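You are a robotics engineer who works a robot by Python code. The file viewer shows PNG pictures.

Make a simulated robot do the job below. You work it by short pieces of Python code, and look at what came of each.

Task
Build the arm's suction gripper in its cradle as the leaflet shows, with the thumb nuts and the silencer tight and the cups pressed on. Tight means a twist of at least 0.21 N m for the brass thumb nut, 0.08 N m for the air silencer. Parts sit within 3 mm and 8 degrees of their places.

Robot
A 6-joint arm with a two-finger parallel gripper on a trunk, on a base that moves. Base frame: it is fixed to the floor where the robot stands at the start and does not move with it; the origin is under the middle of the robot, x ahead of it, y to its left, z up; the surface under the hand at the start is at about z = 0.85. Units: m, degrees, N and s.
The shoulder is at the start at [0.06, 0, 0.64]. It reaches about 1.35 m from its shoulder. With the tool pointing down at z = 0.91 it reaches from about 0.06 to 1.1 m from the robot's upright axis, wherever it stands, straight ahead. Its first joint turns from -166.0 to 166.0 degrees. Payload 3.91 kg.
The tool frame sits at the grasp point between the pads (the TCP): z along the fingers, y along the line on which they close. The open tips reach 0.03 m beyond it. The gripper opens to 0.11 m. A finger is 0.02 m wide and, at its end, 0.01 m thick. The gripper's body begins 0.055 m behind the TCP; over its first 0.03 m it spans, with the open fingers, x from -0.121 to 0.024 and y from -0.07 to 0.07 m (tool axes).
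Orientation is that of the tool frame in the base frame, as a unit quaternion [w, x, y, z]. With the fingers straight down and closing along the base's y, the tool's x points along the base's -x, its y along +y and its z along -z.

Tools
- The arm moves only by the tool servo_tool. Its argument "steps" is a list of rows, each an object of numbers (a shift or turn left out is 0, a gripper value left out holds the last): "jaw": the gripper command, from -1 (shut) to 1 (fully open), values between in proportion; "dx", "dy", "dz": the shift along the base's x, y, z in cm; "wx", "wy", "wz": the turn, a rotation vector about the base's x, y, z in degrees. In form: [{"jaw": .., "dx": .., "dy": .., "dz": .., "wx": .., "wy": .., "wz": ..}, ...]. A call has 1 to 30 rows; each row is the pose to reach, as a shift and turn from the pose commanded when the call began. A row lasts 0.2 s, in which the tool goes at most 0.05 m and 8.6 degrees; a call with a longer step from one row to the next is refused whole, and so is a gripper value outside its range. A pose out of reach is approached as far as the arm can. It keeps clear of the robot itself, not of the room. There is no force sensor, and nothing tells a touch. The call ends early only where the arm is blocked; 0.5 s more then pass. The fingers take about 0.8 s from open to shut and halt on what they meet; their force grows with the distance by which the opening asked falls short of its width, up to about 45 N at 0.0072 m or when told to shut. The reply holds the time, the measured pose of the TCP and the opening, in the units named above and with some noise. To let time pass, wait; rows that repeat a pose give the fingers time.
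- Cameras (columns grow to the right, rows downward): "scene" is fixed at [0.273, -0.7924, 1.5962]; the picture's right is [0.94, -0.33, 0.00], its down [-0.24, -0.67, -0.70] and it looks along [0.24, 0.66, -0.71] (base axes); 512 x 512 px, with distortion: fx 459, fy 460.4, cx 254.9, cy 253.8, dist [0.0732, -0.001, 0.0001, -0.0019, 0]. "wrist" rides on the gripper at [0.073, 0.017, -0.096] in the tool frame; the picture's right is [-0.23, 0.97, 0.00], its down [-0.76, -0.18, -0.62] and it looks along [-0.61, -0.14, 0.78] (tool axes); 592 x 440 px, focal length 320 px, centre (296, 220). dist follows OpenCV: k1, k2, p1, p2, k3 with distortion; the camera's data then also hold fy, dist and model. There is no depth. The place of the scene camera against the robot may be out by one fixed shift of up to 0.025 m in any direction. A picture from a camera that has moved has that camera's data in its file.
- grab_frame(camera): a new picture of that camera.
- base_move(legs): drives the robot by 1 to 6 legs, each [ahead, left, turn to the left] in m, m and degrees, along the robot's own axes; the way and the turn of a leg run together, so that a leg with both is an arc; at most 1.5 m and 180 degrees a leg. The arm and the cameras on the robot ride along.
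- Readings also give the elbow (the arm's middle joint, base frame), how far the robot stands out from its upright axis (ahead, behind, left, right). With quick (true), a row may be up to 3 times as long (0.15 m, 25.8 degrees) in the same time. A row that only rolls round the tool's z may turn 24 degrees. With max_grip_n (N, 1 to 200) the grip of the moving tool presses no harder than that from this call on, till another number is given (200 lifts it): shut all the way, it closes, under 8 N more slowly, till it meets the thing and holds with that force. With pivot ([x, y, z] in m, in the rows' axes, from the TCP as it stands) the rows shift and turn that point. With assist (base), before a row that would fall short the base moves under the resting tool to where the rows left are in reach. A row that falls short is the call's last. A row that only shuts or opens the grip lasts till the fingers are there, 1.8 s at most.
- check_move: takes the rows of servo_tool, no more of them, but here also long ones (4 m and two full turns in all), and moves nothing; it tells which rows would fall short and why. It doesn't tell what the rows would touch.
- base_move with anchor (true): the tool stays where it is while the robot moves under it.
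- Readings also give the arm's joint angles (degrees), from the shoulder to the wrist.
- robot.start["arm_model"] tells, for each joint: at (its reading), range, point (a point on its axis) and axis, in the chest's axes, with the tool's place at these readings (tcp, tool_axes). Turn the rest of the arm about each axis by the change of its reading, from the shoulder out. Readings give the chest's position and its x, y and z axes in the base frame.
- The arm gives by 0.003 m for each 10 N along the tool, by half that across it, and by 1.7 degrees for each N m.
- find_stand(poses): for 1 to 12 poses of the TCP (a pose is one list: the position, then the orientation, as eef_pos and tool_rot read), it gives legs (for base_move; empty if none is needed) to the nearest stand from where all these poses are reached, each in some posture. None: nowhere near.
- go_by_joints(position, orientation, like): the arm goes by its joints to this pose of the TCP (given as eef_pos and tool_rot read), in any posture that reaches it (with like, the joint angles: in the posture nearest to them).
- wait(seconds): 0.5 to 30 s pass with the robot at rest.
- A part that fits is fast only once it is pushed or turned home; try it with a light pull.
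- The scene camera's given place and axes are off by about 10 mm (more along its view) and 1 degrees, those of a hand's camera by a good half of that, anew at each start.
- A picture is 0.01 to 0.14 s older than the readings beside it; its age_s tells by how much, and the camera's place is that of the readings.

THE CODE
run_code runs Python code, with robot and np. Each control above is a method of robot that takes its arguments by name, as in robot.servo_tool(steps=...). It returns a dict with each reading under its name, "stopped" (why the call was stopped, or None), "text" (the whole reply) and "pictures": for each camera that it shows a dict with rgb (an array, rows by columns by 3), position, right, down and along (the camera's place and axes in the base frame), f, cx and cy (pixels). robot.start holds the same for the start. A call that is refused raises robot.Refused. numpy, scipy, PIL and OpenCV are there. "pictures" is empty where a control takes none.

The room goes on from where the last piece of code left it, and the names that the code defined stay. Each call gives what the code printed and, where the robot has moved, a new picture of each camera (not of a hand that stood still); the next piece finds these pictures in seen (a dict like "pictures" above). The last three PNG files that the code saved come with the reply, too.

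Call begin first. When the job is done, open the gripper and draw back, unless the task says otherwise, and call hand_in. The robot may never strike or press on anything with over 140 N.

Request:
begin()

```text
The code runs in /workdir/runs/start0.
time_s: 0.0
eef_pos: [0.5686, -0.1697, 1.1444]
tool_rot: [0.001, 0.0, 1.0, 0.001]
width: 0.1103
joint angles: [18.5, -4.8, 0.0, 87.2, 0.1, 97.4, -18.4]
elbow: [0.0561, 0.0013, 1.2343]
robot x, y, heading: [-0.0021, 0.0011, 0.0]
stands out: [0.692, 0.305, 0.305, 0.305]
chest position: [0.0613, 0.0011, 0.6397]
chest axes: [[1.0, 0.0, -0.0025], [0.0, 1.0, 0.0005], [0.0025, -0.0005, 1.0]]
at 0 s; pictures: scene, wrist
```

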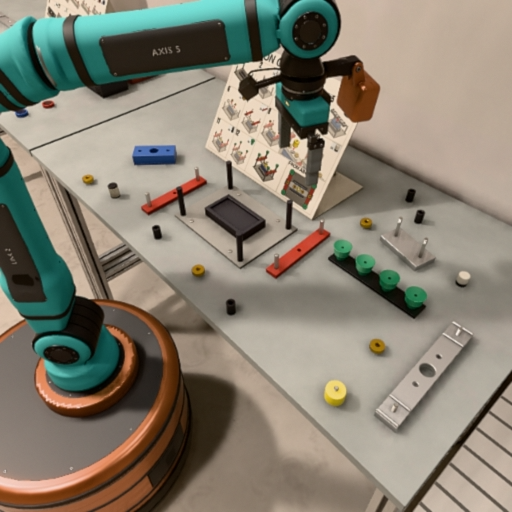

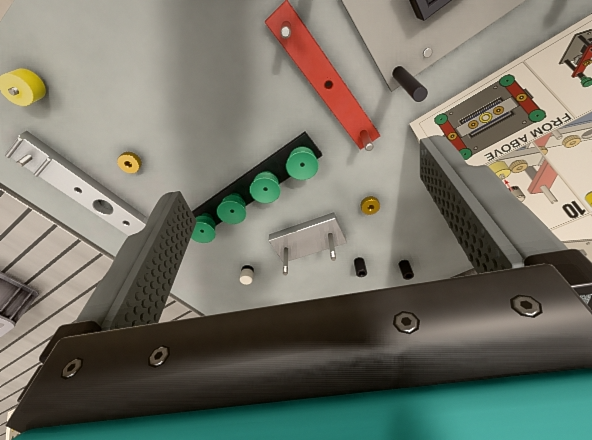

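```python
import numpy as np, cv2, json
from PIL import Image
s=robot.start
for k,v in s.items():
    if k not in('pictures',): print(k, v)
for c,p in s['pictures'].items():
    print(c,{k:v for k,v in p.items() if k!='rgb'})
Image.fromarray(s['pictures']['scene']['rgb']).resize((1536,1536),Image.LANCZOS).save('s.png')
Image.fromarray(s['pictures']['wrist']['rgb']).resize((1480,1100),Image.LANCZOS).save('w.png')
```

```text
stopped None
text time_s: 0.0
eef_pos: [0.5686, -0.1697, 1.1444]
tool_rot: [0.001, 0.0, 1.0, 0.001]
width: 0.1103
joint angles: [18.5, -4.8, 0.0, 87.2, 0.1, 97.4, -18.4]
elbow: [0.0561, 0.0013, 1.2343]
robot x, y, heading: [-0.0021, 0.0011, 0.0]
stands out: [0.692, 0.305, 0.305, 0.305]
chest position: [0.0613, 0.0011, 0.6397]
chest axes: [[1.0, 0.0, -0.0025], [0.0, 1.0, 0.0005], [0.0025, -0.0005, 1.0]]
time_s 0.0
eef_pos [0.5686, -0.1697, 1.1444]
tool_rot [0.001, 0.0, 1.0, 0.001]
width 0.1103
joint angles [18.5, -4.8, 0.0, 87.2, 0.1, 97.4, -18.4]
elbow [0.0561, 0.0013, 1.2343]
robot x, y, heading [-0.0021, 0.0011, 0.0]
stands out [0.692, 0.305, 0.305, 0.305]
chest position [0.0613, 0.0011, 0.6397]
chest axes [[1.0, 0.0, -0.0025], [0.0, 1.0, 0.0005], [0.0025, -0.0005, 1.0]]
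arm_model {'at': [18.46, -4.78, 0.0, 87.24, 0.06, 97.44, -18.43], 'range': [[-164.0, 164.0], [-84.0, 118.0], [0.0, 0.0], [2.0, 147.0], [-164.0, 164.0], [-115.0, 115.0], [-172.0, 172.0]], 'point': [[-0.0012, 0.0003, -0.1493], [-0.0016, 0.0003, 0.0007], [-0.0161, 0.0051, 0.1779], [-0.0062, 0.0017, 0.5953], [0.1525, -0.0513, 0.6645], [0.5023, -0.1681, 0.7142], [0.5026, -0.1681, 0.6442]], 'axis': [[0.0025, -0.0005, -1.0], [0.3166, 0.9486, 0.0003], [0.0, 0.0, 0.0], [0.3166, 0.9486, 0.0003], [0.94, -0.3138, 0.1337], [0.3165, 0.9486, 0.0013], [0.0044, -0.0001, -1.0]], 'slides': [False, False, False, False, False, False, False], 'tcp': [0.5032, -0.1681, 0.5092], 'tool_axes': [[-1.0, 0.0003, -0.0044], [0.0003, 1.0, -0.0001], [0.0044, -0.0001, -1.0]]}
scene {'position': array([ 0.273 , -0.7924,  1.5962]), 'right': array([ 0.9424, -0.3344,  0.    ]), 'down': array([-0.2377, -0.6697, -0.7035]), 'along': array([ 0.2353,  0.663 , -0.7107]), 'f': 459.0, 'cx': 254.9, 'cy': 253.8, 'fy': 460.4, 'dist': array([ 0.0732, -0.001 ,  0.0001, -0.0019,  0.    ]), 'model': 'radial', 'age_s': 0.076}
wrist {'position': array([ 0.4954, -0.1513,  1.2402]), 'right': array([0.2276, 0.9738, 0.0013]), 'down': array([ 0.7616, -0.1789,  0.6229]), 'along': array([ 0.6068, -0.1408, -0.7823]), 'f': 320.4, 'cx': 296.0, 'cy': 220.0, 'age_s': 0.034}
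at 0 s; pictures: s.png, w.png
```

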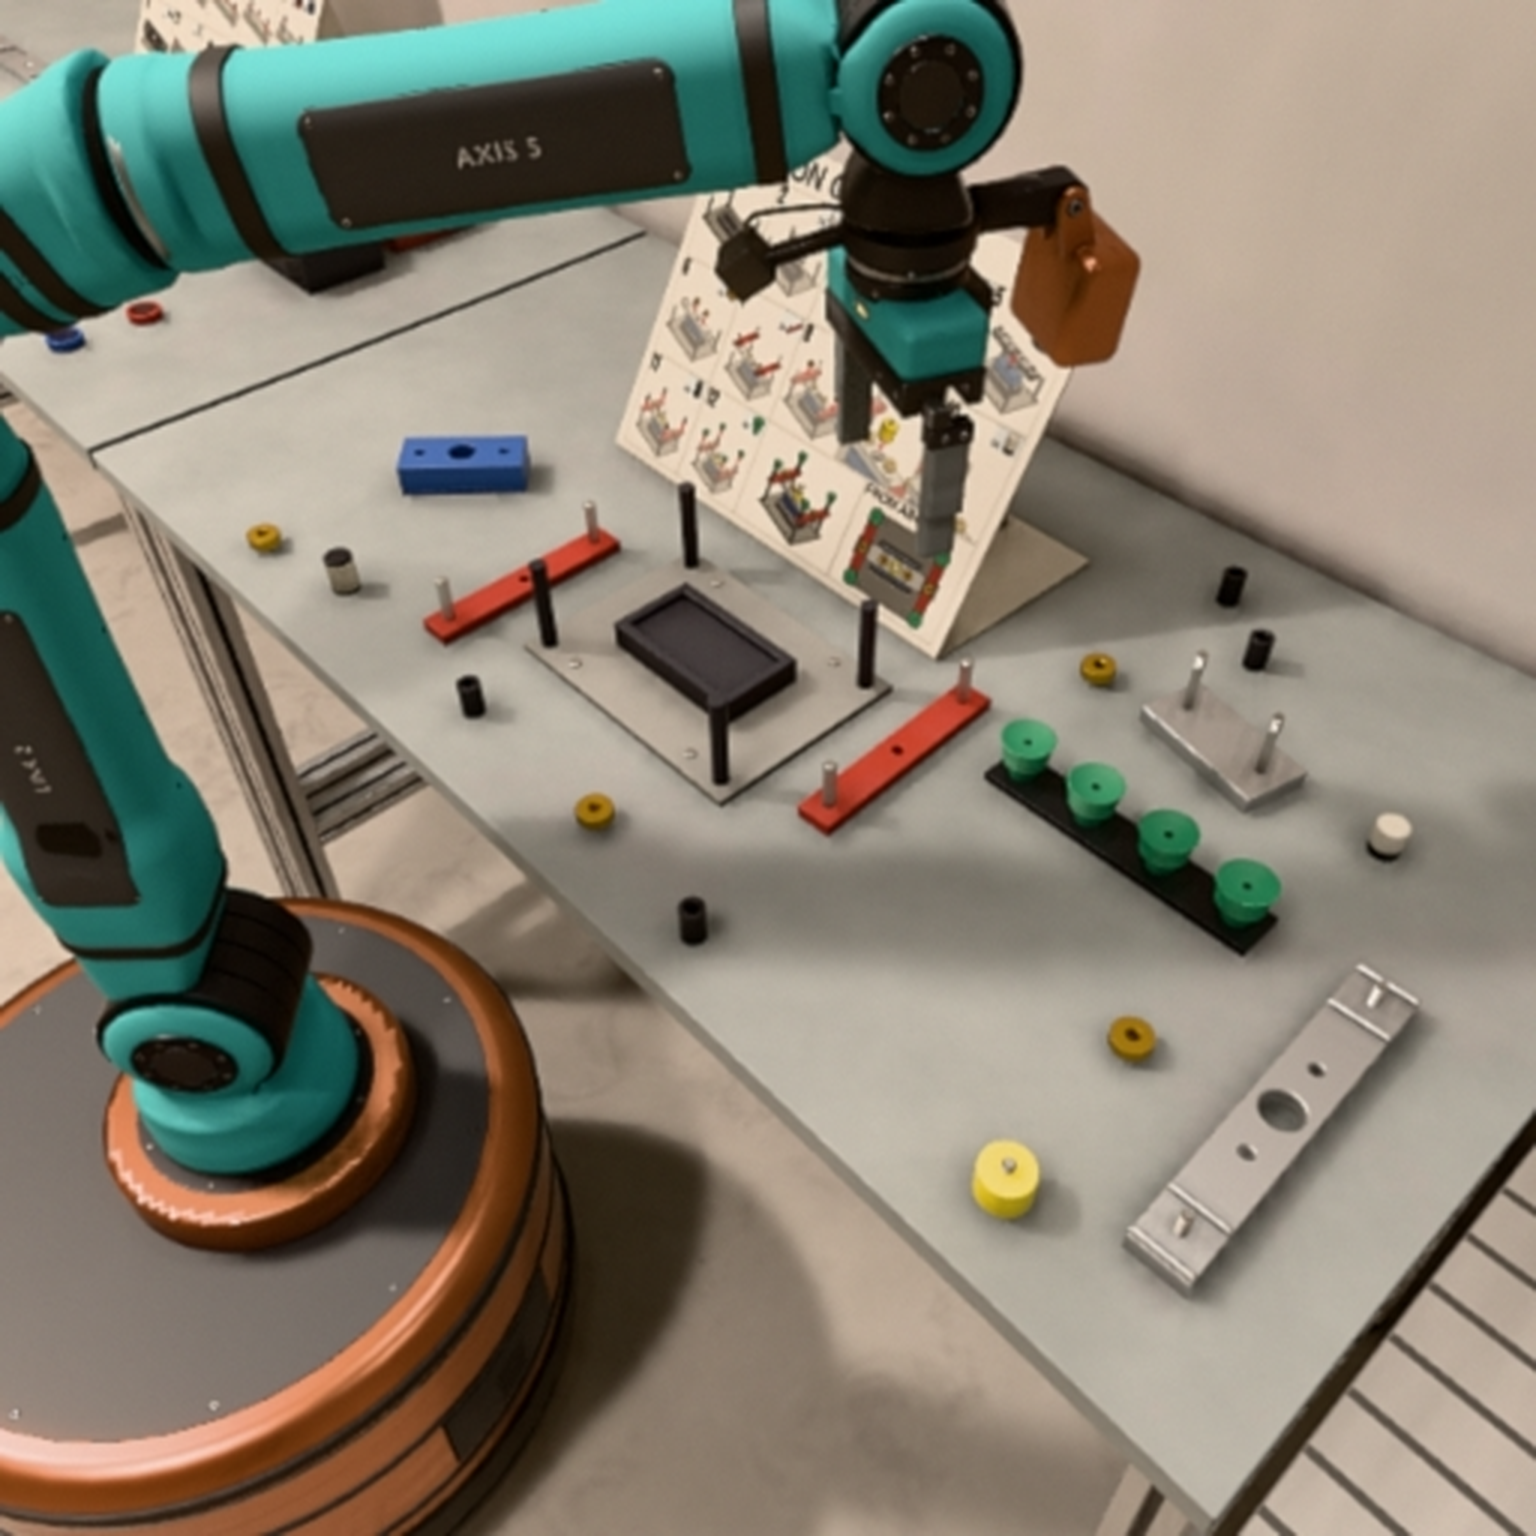

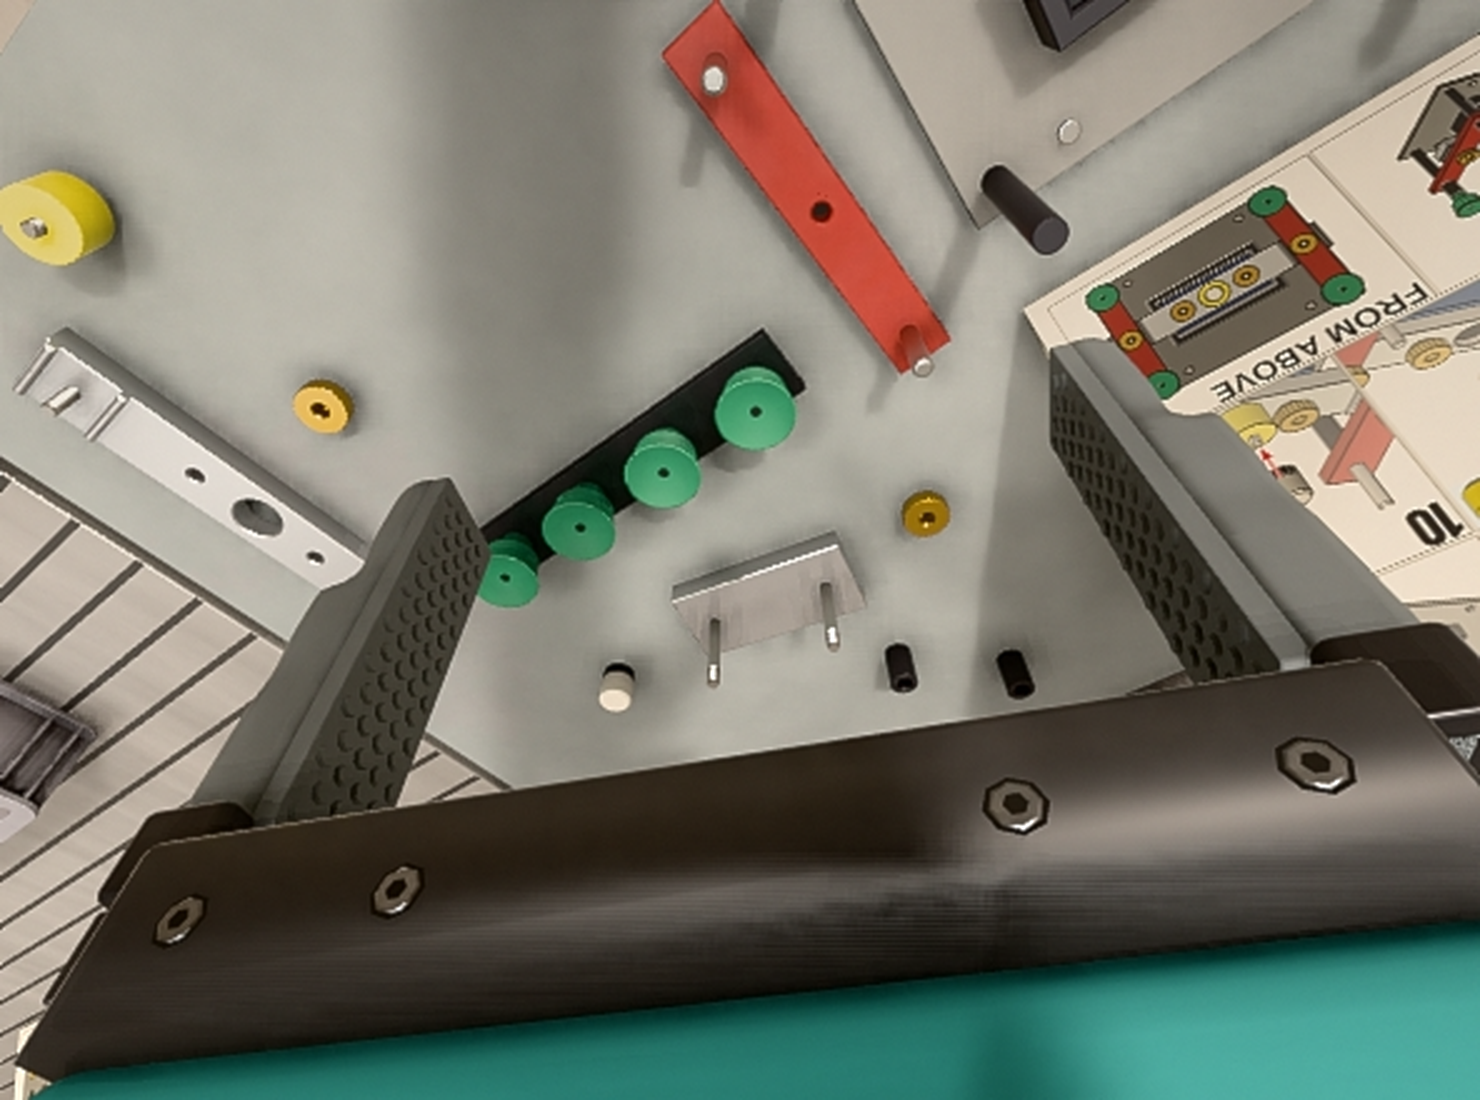

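```python
from scipy.spatial.transform import Rotation as Rot
import time, pickle
def ray(p,u,v):
    f=p['f']; fy=p.get('fy',f)
    if 'dist' in p and p['dist'] is not None:
        K=np.array([[f,0,p['cx']],[0,fy,p['cy']],[0,0,1.]])
        x,y=cv2.undistortPoints(np.array([[[u,v]]],float),K,np.array(p['dist'],float))[0,0]
    else:
        x=(u-p['cx'])/f; y=(v-p['cy'])/fy
    d=x*np.array(p['right'])+y*np.array(p['down'])+np.array(p['along'])
    return np.array(p['position']),d/np.linalg.norm(d)
def onz(p,u,v,z):
    o,d=ray(p,u,v); return o+d*(z-o[2])/d[2]
def proj(p,X):
    X=np.atleast_2d(X)-np.array(p['position'])
    x=X@p['right']; y=X@p['down']; z=X@p['along']
    x=x/z;y=y/z
    if 'dist' in p:
        k1,k2,p1,p2,k3=p['dist']; r2=x*x+y*y; g=1+k1*r2+k2*r2**2+k3*r2**3
        x,y=x*g+2*p1*x*y+p2*(r2+2*x*x), y*g+p1*(r2+2*y*y)+2*p2*x*y
    return np.stack([p['cx']+p['f']*x,p['cy']+p.get('fy',p['f'])*y],1)
S0=s['pictures']['scene']; W0=s['pictures']['wrist']
pts={'blue':(463,478),'nutA':(264,542),'filter':(343,585),'red1a':(432,635),'red1b':(612,545),'spA':(472,710),'nutB':(595,815),'spB':(693,935),'red2a':(815,820),'red2b':(985,700),
'cradle':(705,665),'nutC':(1098,673),'spC':(1229,598),'spD':(1256,662),'plate':(1223,752),'white':(1387,848),'nutD':(1131,1043),'yellow':(1005,1195),'beam':(1280,1115),'cup1':(1024,770),'cup4':(1243,915),
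'leafL':(617,441),'leafR':(937,657),'tblc':(1215,1520),'tbl2':(92,452)}
for k,(u,v) in pts.items(): print(k,onz(S0,u/3-.33,v/3-.33,0.85).round(3))
for k,(u,v) in {'nutC':(925,515),'nutD':(323,407),'yellow':(75,215),'white':(620,675),'leafR':(1025,308)}.items(): print('w',k,onz(W0,u/2.5-.3,v/2.5-.3,0.85).round(3))
```

```text
blue [0.376 0.356 0.85 ]
nutA [0.191 0.313 0.85 ]
filter [0.248 0.229 0.85 ]
red1a [0.308 0.137 0.85 ]
red1b [0.482 0.209 0.85 ]
spA [0.321 0.036 0.85 ]
nutB [ 0.384 -0.105  0.85 ]
spB [ 0.419 -0.234  0.85 ]
red2a [ 0.534 -0.164  0.85 ]
red2b [ 0.708 -0.089  0.85 ]
cradle [0.511 0.026 0.85 ]
nutC [ 0.808 -0.091  0.85 ]
spC [ 0.96  -0.043  0.85 ]
spD [ 0.935 -0.122  0.85 ]
plate [ 0.853 -0.203  0.85 ]
white [ 0.907 -0.324  0.85 ]
nutD [ 0.654 -0.408  0.85 ]
yellow [ 0.533 -0.473  0.85 ]
beam [ 0.713 -0.481  0.85 ]
cup1 [ 0.702 -0.169  0.85 ]
cup4 [ 0.778 -0.343  0.85 ]
leafL [0.531 0.371 0.85 ]
leafR [ 0.694 -0.029  0.85 ]
tblc [ 0.554 -0.656  0.85 ]
tbl2 [0.054 0.51  0.85 ]
w nutC [ 0.797 -0.107  0.85 ]
w nutD [ 0.649 -0.42   0.85 ]
w yellow [ 0.532 -0.478  0.85 ]
w white [ 0.888 -0.331  0.85 ]
w leafR [ 0.679 -0.047  0.85 ]
at 0 s; pictures: none, as the robot has not moved
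```

```python
RD=np.diag([-1.,1,-1])
def q2R(q): return Rot.from_quat([q[1],q[2],q[3],q[0]]).as_matrix()
def R2q(R):
    x,y,z,w=Rot.from_matrix(R).as_quat(); return [w,x,y,z]
def Rz(a): return Rot.from_euler('z',a,degrees=True).as_matrix()
def Ry(a): return Rot.from_euler('y',a,degrees=True).as_matrix()
def Rx(a): return Rot.from_euler('x',a,degrees=True).as_matrix()
def ori(yaw,tilt=0,roll=0):  # tilt>0: fingers lean forward (away from the camera side)
    return Rz(yaw)@Ry(-tilt)@Rx(roll)@RD
class St: pass
G=St(); G.p=np.array(s['eef_pos']); G.R=RD.copy(); G.last=s; G.jaw=1.0; G.log=[]
def upd(r):
    G.last=r; G.mp=np.array(r['eef_pos']); G.mR=q2R(r['tool_rot']); G.w=r['width']; G.j=r['joint angles']
    if r.get('stopped'): print('STOPPED:',r['stopped'])
    return r
upd(s)
def mkrow(p,R,jaw=None):
    d=(np.array(p)-G.p)*100; w=Rot.from_matrix(R@G.R.T).as_rotvec(degrees=True)
    row=dict(dx=float(d[0]),dy=float(d[1]),dz=float(d[2]),wx=float(w[0]),wy=float(w[1]),wz=float(w[2]))
    if jaw is not None: row['jaw']=float(jaw)
    return row
def send(poses,**kw):
    # poses: list of (p,R,jaw)
    r=None
    for i in range(0,len(poses),30):
        ch=poses[i:i+30]
        r=robot.servo_tool(steps=[mkrow(*c) for c in ch],**kw); upd(r)
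        G.p=np.array(ch[-1][0],float); G.R=ch[-1][1].copy()
        if r.get('stopped'):
            G.p=G.mp.copy(); G.R=G.mR.copy(); break
    return r
def path(p0,R0,p1,R1,step=0.04,ang=7.5,jaw=None):
    p0=np.array(p0,float);p1=np.array(p1,float)
    w=Rot.from_matrix(R1@R0.T).as_rotvec()
    n=int(max(1,np.ceil(np.linalg.norm(p1-p0)/step-1e-9),np.ceil(np.degrees(np.linalg.norm(w))/ang-1e-9)))
    return [(p0+(p1-p0)*(i+1)/n,Rot.from_rotvec(w*(i+1)/n).as_matrix()@R0,jaw) for i in range(n)]
def move(p=None,R=None,step=0.04,ang=7.5,jaw=None,hold=0,**kw):
    p=G.p if p is None else np.array(p,float); R=G.R if R is None else R
    ps=path(G.p,G.R,p,R,step,ang,jaw); ps+= [ps[-1]]*hold
    return send(ps,**kw)
def st():
    e=Rot.from_matrix(G.mR@G.R.T).as_rotvec(degrees=True)
    print('t',G.last['time_s'],'pos',G.mp.round(4),'err mm',((G.mp-G.p)*1000).round(1),'rot err',e.round(2),'w',G.w,'j',G.j)
def chk(p,R):
    return robot.check_move(steps=[mkrow(p,R)])['text']
PICS=[]
def grab(cam='wrist'):
    r=robot.grab_frame(camera=cam); p=r['pictures'][cam]
    p['tcp']=G.mp.copy(); p['R']=G.mR.copy()
    if 'eef_pos' in r: p['tcp']=np.array(r['eef_pos']); p['R']=q2R(r['tool_rot'])
    p['cp']=G.p.copy(); p['cR']=G.R.copy(); p['w']=r.get('width',G.w)
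    PICS.append(p); p['id']=len(PICS)-1
    return p
def save(p,name,sc=2.5,box=None):
    im=Image.fromarray(p['rgb'] if isinstance(p,dict) else p)
    if box: im=im.crop(box)
    im.resize((int(im.width*sc),int(im.height*sc)),Image.LANCZOS).save(name)
print(chk([0.42,0.05,1.25],ori(23,35)))
move([0.50,-0.12,1.27]); st()
move([0.42,0.05,1.25],ori(23,35)); st()
r=robot.grab_frame(camera='wrist'); print(r.keys(), r['text'])
```

```text
every row is in reach
t 2.2 pos [ 0.4989 -0.1194  1.2703] err mm [-1.1  0.6  0.3] rot err [0.11 0.   0.  ] w 0.1103 j [15.2, -8.3, 0.0, 76.6, 0.1, 111.6, -15.2]
t 4.1 pos [0.4173 0.0502 1.2507] err mm [-2.7  0.2  0.7] rot err [-0.05  0.08 -0.27] w 0.1103 j [-1.2, -28.9, 0.0, 98.0, 12.4, 78.1, -20.5]
dict_keys(['stopped', 'text', 'taken', 'pictures']) taken
at 4 s; pictures: scene, wrist
```

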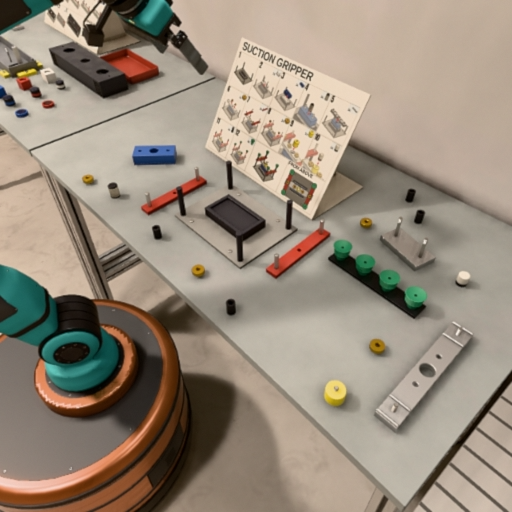

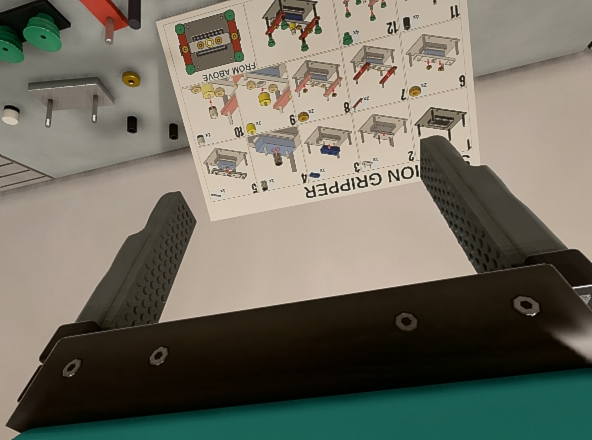

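```python
def tri(obs):
    A=np.zeros((3,3));b=np.zeros(3)
    rs=[ray(p,u,v) for p,u,v in obs]
    for o,d in rs:
        M=np.eye(3)-np.outer(d,d);A+=M;b+=M@o
    X=np.linalg.solve(A,b)
    return X,[round(float(np.linalg.norm(np.cross(X-o,d))*1000),1) for o,d in rs]
S1=seen['scene'];W1=seen['wrist']
print(tri([(S1,312,219),(W1,156,21),(W0,410,123)]))
print(tri([(S1,370,95),(W1,211,221)]))
print(tri([(S1,242,38),(W1,481,178)]))
save(S1,'s.png',5,(190,20,390,230)); save(W1,'w.png',2.5)
```

```text
(array([ 0.67883837, -0.04716278,  0.8623116 ]), [6.7, 2.3, 5.4])
(array([0.820739  , 0.01297708, 1.12161604]), [5.0, 5.0])
(array([0.65938162, 0.39488413, 1.12887237]), [0.2, 0.2])
at 4 s; pictures: s.png, w.png
```

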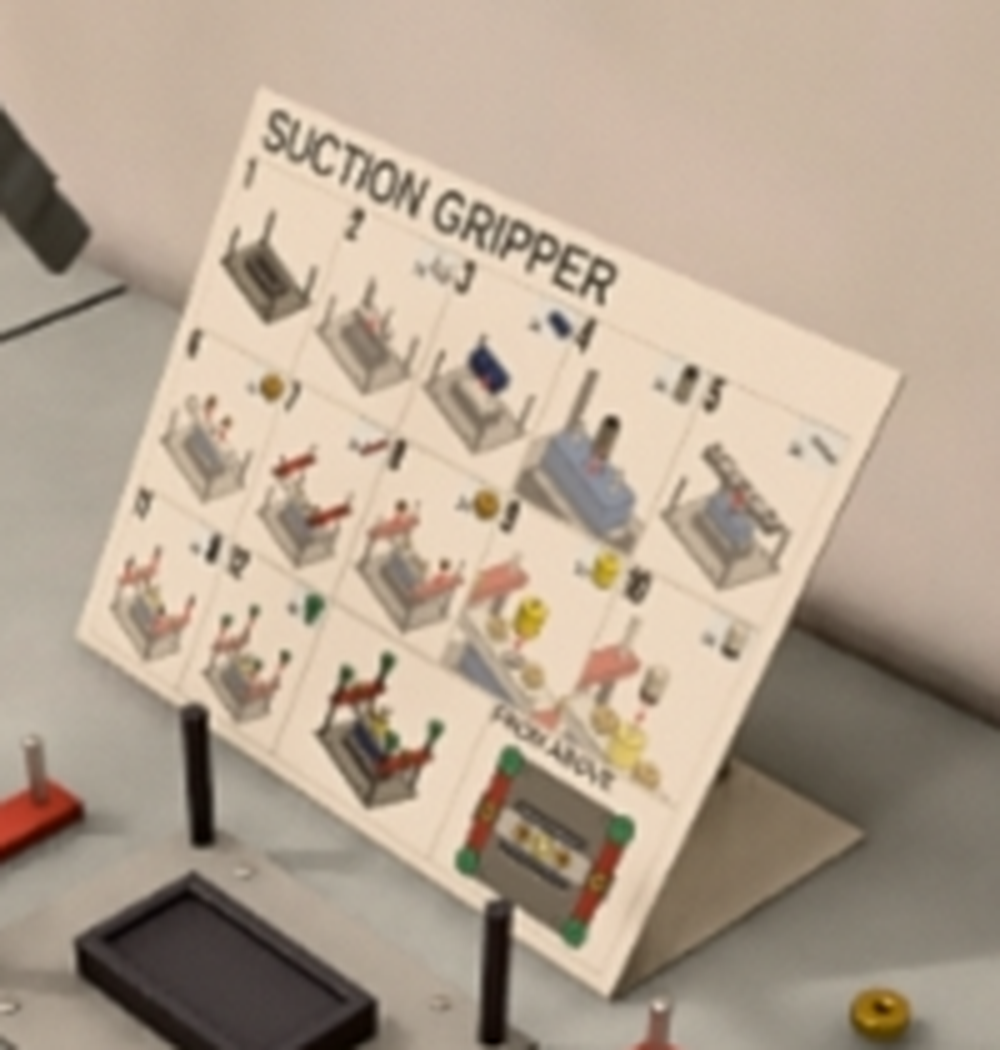

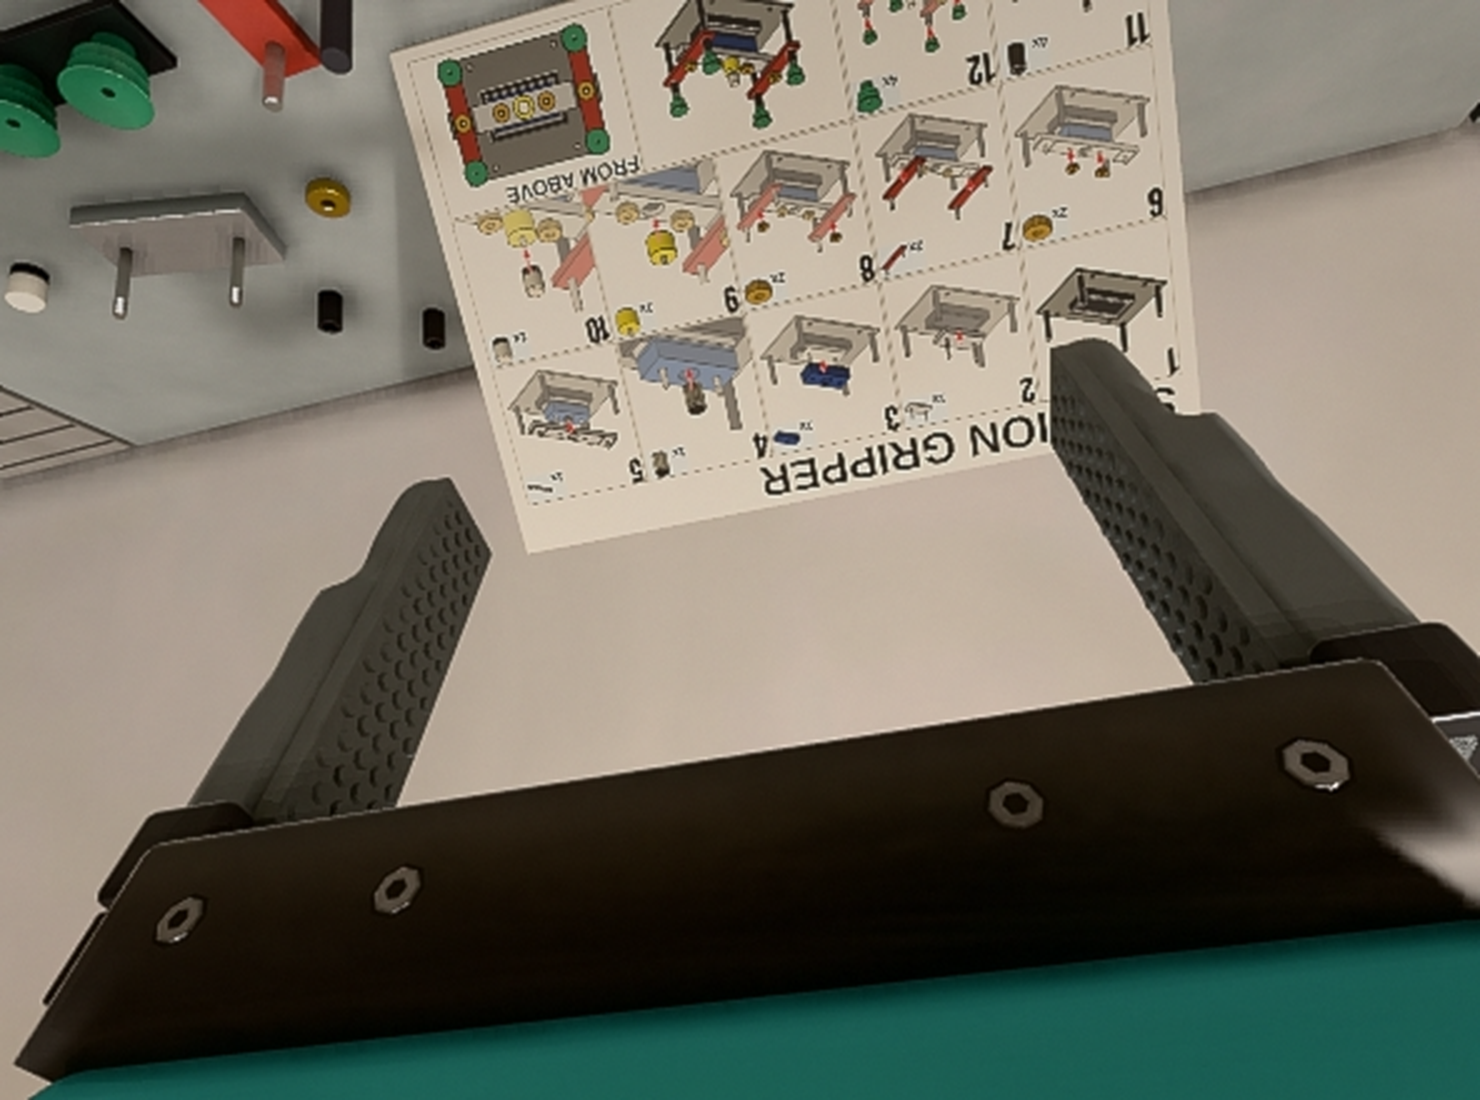

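```python
LBR=np.array([0.679,-0.047,0.860]);LTR=np.array([0.819,0.013,1.122]);LTL=np.array([0.657,0.395,1.124])
lu=(LTR-LTL);LW=np.linalg.norm(lu);lu/=LW; lv=LBR-LTR; lv-=lu*(lv@lu); LH=np.linalg.norm(lv); lv/=LH
ln=np.cross(lv,lu); print(LW,LH,ln)
CAMT=np.array([0.073,0.017,-0.096])
def rect(p,u0,u1,v0,v1,res=0.00025):
    us=np.arange(u0,u1,res);vs=np.arange(v0,v1,res)
    U,V=np.meshgrid(us,vs);X=LTL+U.reshape(-1,1)*lu+V.reshape(-1,1)*lv
    m=proj(p,X).astype(np.float32).reshape(len(vs),len(us),2)
    return cv2.remap(p['rgb'],m[...,0],m[...,1],cv2.INTER_CUBIC)
LP={}
R=ori(23,35)
for v,us in ((0.075,(0.085,0.21,0.335)),(0.155,(0.335,0.21,0.085)),(0.225,(0.085,0.21,0.335))):
    for u in us:
        c=LTL+u*lu+v*lv+0.2*ln
        p=c-R@CAMT
        move(p,R,hold=2); LP[(u,v)]=grab()
st()
for i,v in enumerate((0.075,0.155,0.225)):
    vv=[(0.02,0.125),(0.11,0.215),(0.2,0.305)][i]
    ims=[rect(LP[(u,v)],a,b,*vv) for u,a,b in ((0.085,0,0.17),(0.21,0.17,0.25),(0.335,0.25,0.42))]
    Image.fromarray(np.hstack(ims)).save(f'l{i}.png')
```

```text
0.4149361396648887 0.3030521569116377 [-0.79495946 -0.3397608   0.50259532]
t 18.3 pos [0.6358 0.0058 0.9954] err mm [-0.9  1.2  3.8] rot err [ 0.16  0.01 -0.1 ] w 0.1103 j [5.0, -12.1, 0.0, 113.7, 21.2, 48.5, -37.7]
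at 18 s; pictures: scene, wrist, l0.png, l1.png, l2.png
```

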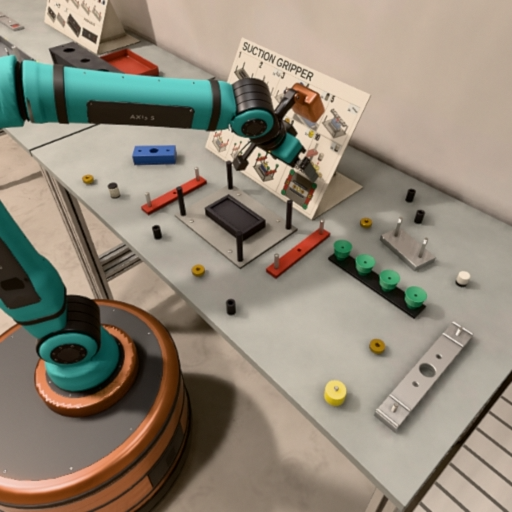

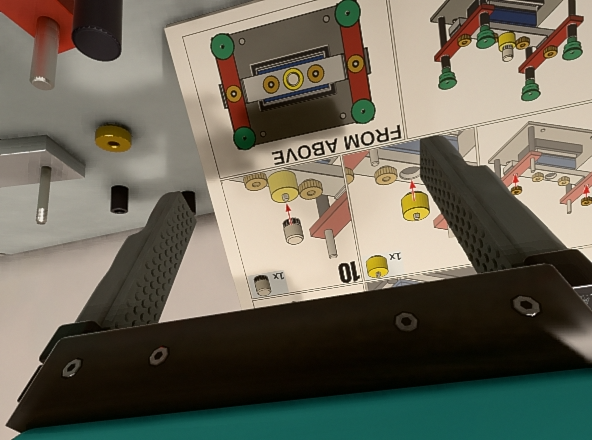

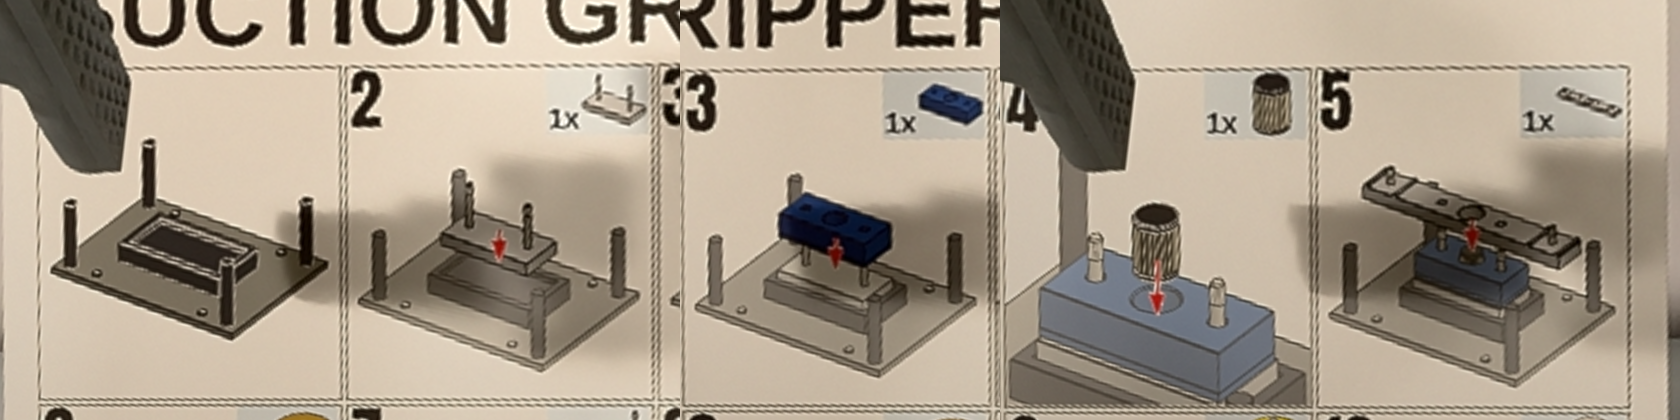

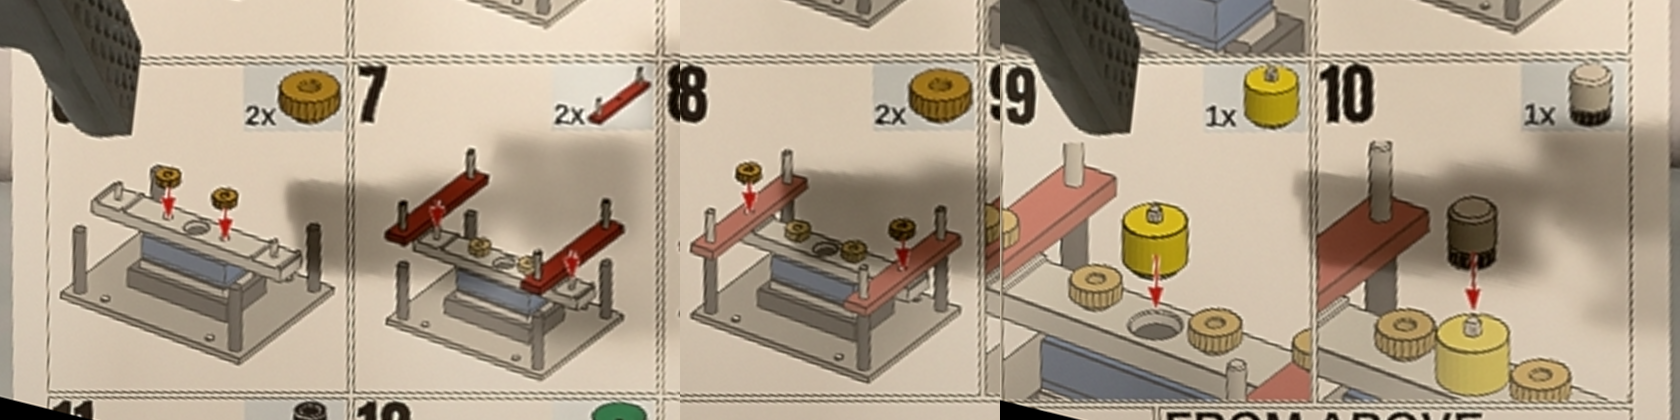

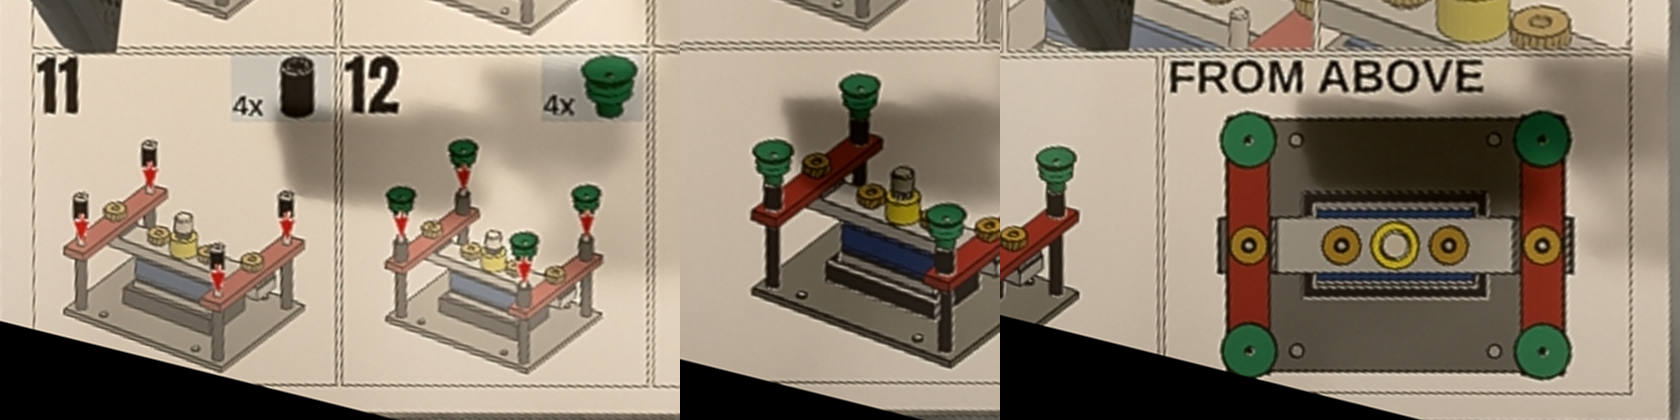

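```python
move([0.52,-0.04,1.12],ori(23,0)); st()
Image.fromarray(np.hstack([rect(LP[(0.21,0.075)],0.165,0.325,0.03,0.125,0.00012)])).save('l0.png')
Image.fromarray(np.hstack([rect(LP[(0.335,0.155)],0.245,0.41,0.115,0.215,0.00012)])).save('l1.png')
Image.fromarray(np.hstack([rect(LP[(0.21,0.225)],0.09,0.29,0.205,0.3,0.00013)])).save('l2.png')
```

```text
t 19.9 pos [ 0.5194 -0.0387  1.1218] err mm [-0.6  1.3  1.8] rot err [0.11 0.02 0.07] w 0.1103 j [4.9, -12.3, 0.0, 96.7, 0.1, 95.5, -28.0]
at 20 s; pictures: scene, wrist, l0.png, l1.png, l2.png
```

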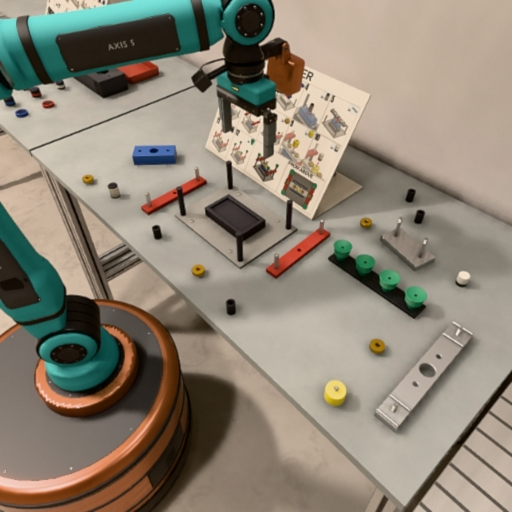

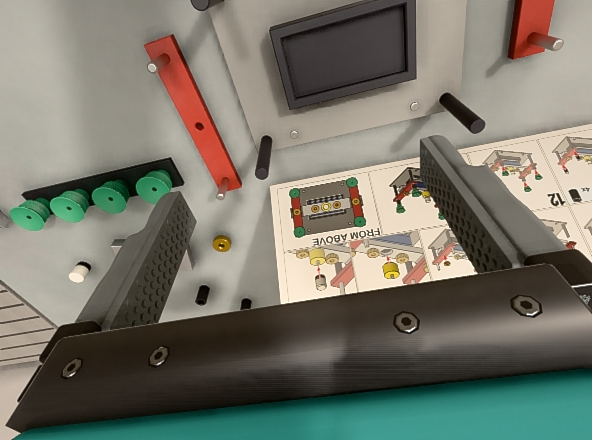

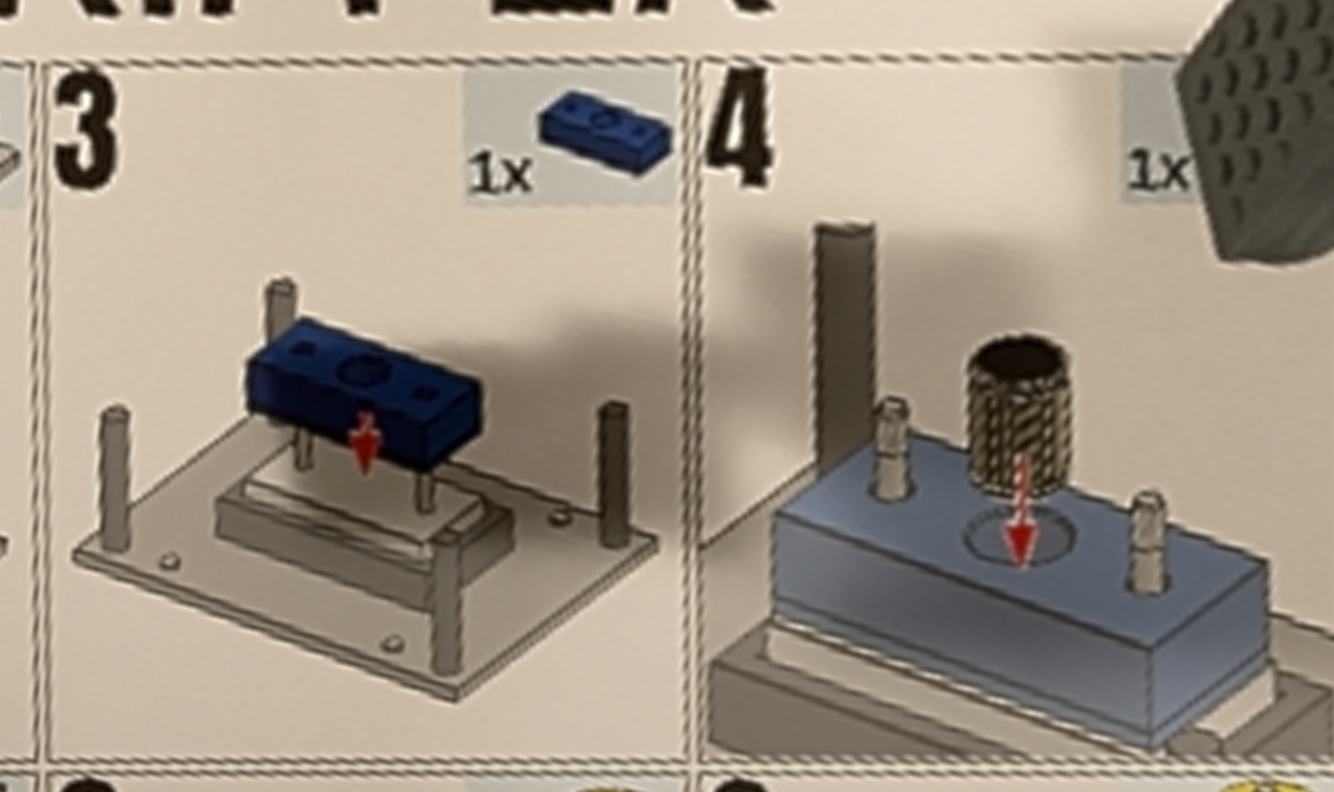

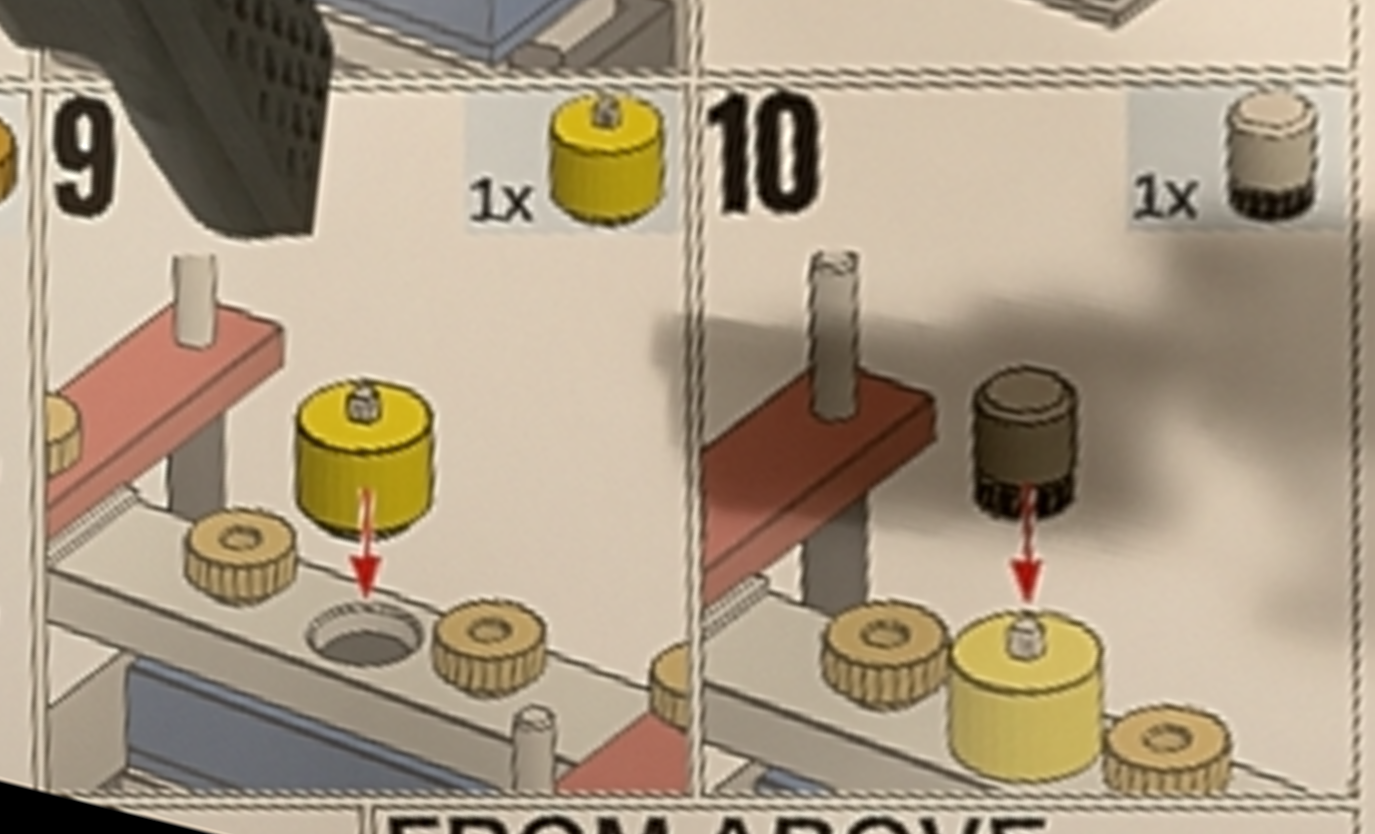

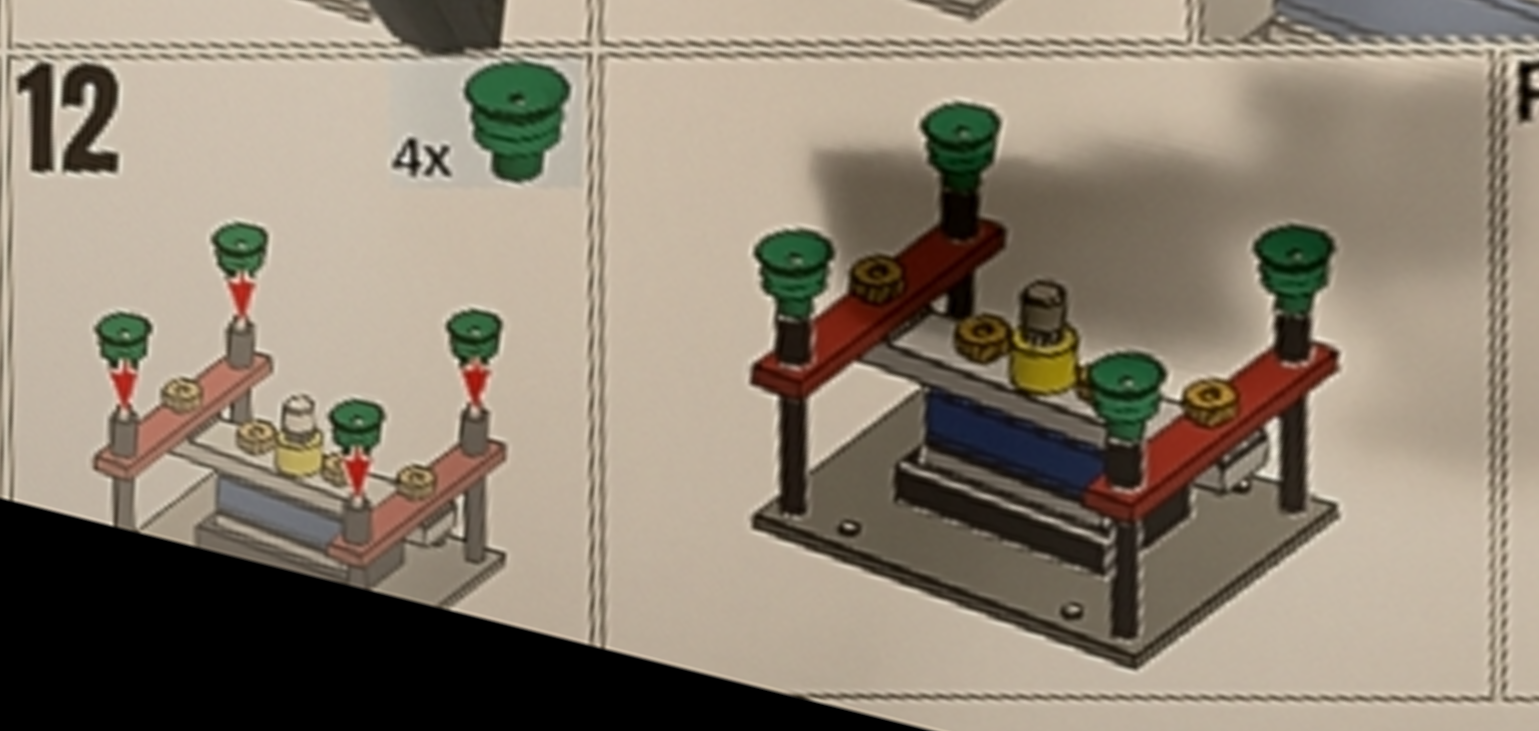

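```python
for i in range(8):
    r=upd(robot.wait(seconds=0.5)); p=grab()
    print(r['eef_pos'],r['tool_rot'],r['width'],r['joint angles'],r['robot x, y, heading'],r['chest position'],p['position'],p['along'])
print(r['text']); print(G.p)
print({k:v for k,v in p.items() if k!='rgb'})
```

```text
[0.5192, -0.0386, 1.122] [-0.001, -0.2, 0.98, 0.001] 0.1103 [4.9, -12.3, 0.0, 96.7, 0.1, 95.7, -28.0] [-0.0021, 0.0011, 0.0] [0.0617, -0.0003, 0.6392] [ 0.4449 -0.0534  1.2177] [ 0.6119  0.1083 -0.7834]
[0.5193, -0.0386, 1.122] [-0.001, -0.2, 0.98, 0.001] 0.1103 [4.9, -12.3, 0.0, 96.7, 0.1, 95.7, -28.0] [-0.0021, 0.0011, 0.0] [0.0617, -0.0003, 0.6392] [ 0.445  -0.0534  1.2177] [ 0.612   0.1083 -0.7833]
[0.5193, -0.0386, 1.122] [-0.001, -0.2, 0.98, 0.001] 0.1103 [4.9, -12.3, 0.0, 96.7, 0.1, 95.7, -28.0] [-0.0021, 0.0011, 0.0] [0.0617, -0.0003, 0.6392] [ 0.445  -0.0534  1.2177] [ 0.6121  0.1084 -0.7833]
[0.5193, -0.0386, 1.122] [-0.001, -0.2, 0.98, 0.001] 0.1103 [4.9, -12.3, 0.0, 96.7, 0.1, 95.7, -28.0] [-0.0021, 0.0011, 0.0] [0.0617, -0.0003, 0.6392] [ 0.445  -0.0534  1.2177] [ 0.6121  0.1084 -0.7833]
[0.5193, -0.0386, 1.122] [-0.001, -0.2, 0.98, 0.001] 0.1103 [4.9, -12.3, 0.0, 96.7, 0.1, 95.7, -28.0] [-0.0021, 0.0011, 0.0] [0.0617, -0.0003, 0.6392] [ 0.445  -0.0534  1.2177] [ 0.6121  0.1084 -0.7833]
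[0.5193, -0.0386, 1.122] [-0.001, -0.2, 0.98, 0.001] 0.1103 [4.9, -12.3, 0.0, 96.7, 0.1, 95.7, -28.0] [-0.0021, 0.0011, 0.0] [0.0617, -0.0003, 0.6392] [ 0.445  -0.0534  1.2177] [ 0.6121  0.1084 -0.7833]
[0.5193, -0.0386, 1.122] [-0.001, -0.2, 0.98, 0.001] 0.1103 [4.9, -12.3, 0.0, 96.7, 0.1, 95.7, -28.0] [-0.0021, 0.0011, 0.0] [0.0617, -0.0003, 0.6392] [ 0.445  -0.0534  1.2177] [ 0.6121  0.1084 -0.7833]
[0.5193, -0.0386, 1.122] [-0.001, -0.2, 0.98, 0.001] 0.1103 [4.9, -12.3, 0.0, 96.7, 0.1, 95.7, -28.0] [-0.0021, 0.0011, 0.0] [0.0617, -0.0003, 0.6392] [ 0.445  -0.0534  1.2177] [ 0.6121  0.1084 -0.7833]
time_s: 23.9
eef_pos: [0.5193, -0.0386, 1.122]
tool_rot: [-0.001, -0.2, 0.98, 0.001]
width: 0.1103
joint angles: [4.9, -12.3, 0.0, 96.7, 0.1, 95.7, -28.0]
elbow: [-0.0197, 0.0041, 1.2322]
robot x, y, heading: [-0.0021, 0.0011, 0.0]
stands out: [0.646, 0.305, 0.305, 0.305]
chest position: [0.0617, -0.0003, 0.6392]
chest axes: [[1.0, 0.0, -0.0019], [0.0, 1.0, 0.0001], [0.0019, -0.0001, 1.0]]
[ 0.52 -0.04  1.12]
{'position': array([ 0.445 , -0.0534,  1.2177]), 'right': array([-0.1728,  0.985 ,  0.0012]), 'down': array([0.7717, 0.1346, 0.6216]), 'along': array([ 0.6121,  0.1084, -0.7833]), 'f': 320.4, 'cx': 296.0, 'cy': 220.0, 'age_s': 0.041, 'tcp': array([ 0.5193, -0.0386,  1.122 ]), 'R': array([[-0.92003015, -0.39184048, -0.00235905],
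       [-0.39184448,  0.92003015,  0.00155937],
       [ 0.00155937,  0.00235905, -0.999996  ]]), 'cp': array([ 0.52, -0.04,  1.12]), 'cR': array([[-9.20504853e-01, -3.90731128e-01,  1.20977168e-16],
       [-3.90731128e-01,  9.20504853e-01, -3.11037122e-17],
       [-1.54220693e-16,  6.60583864e-17, -1.00000000e+00]]), 'w': 0.1103, 'id': 16}
at 24 s; pictures: scene, wrist
```

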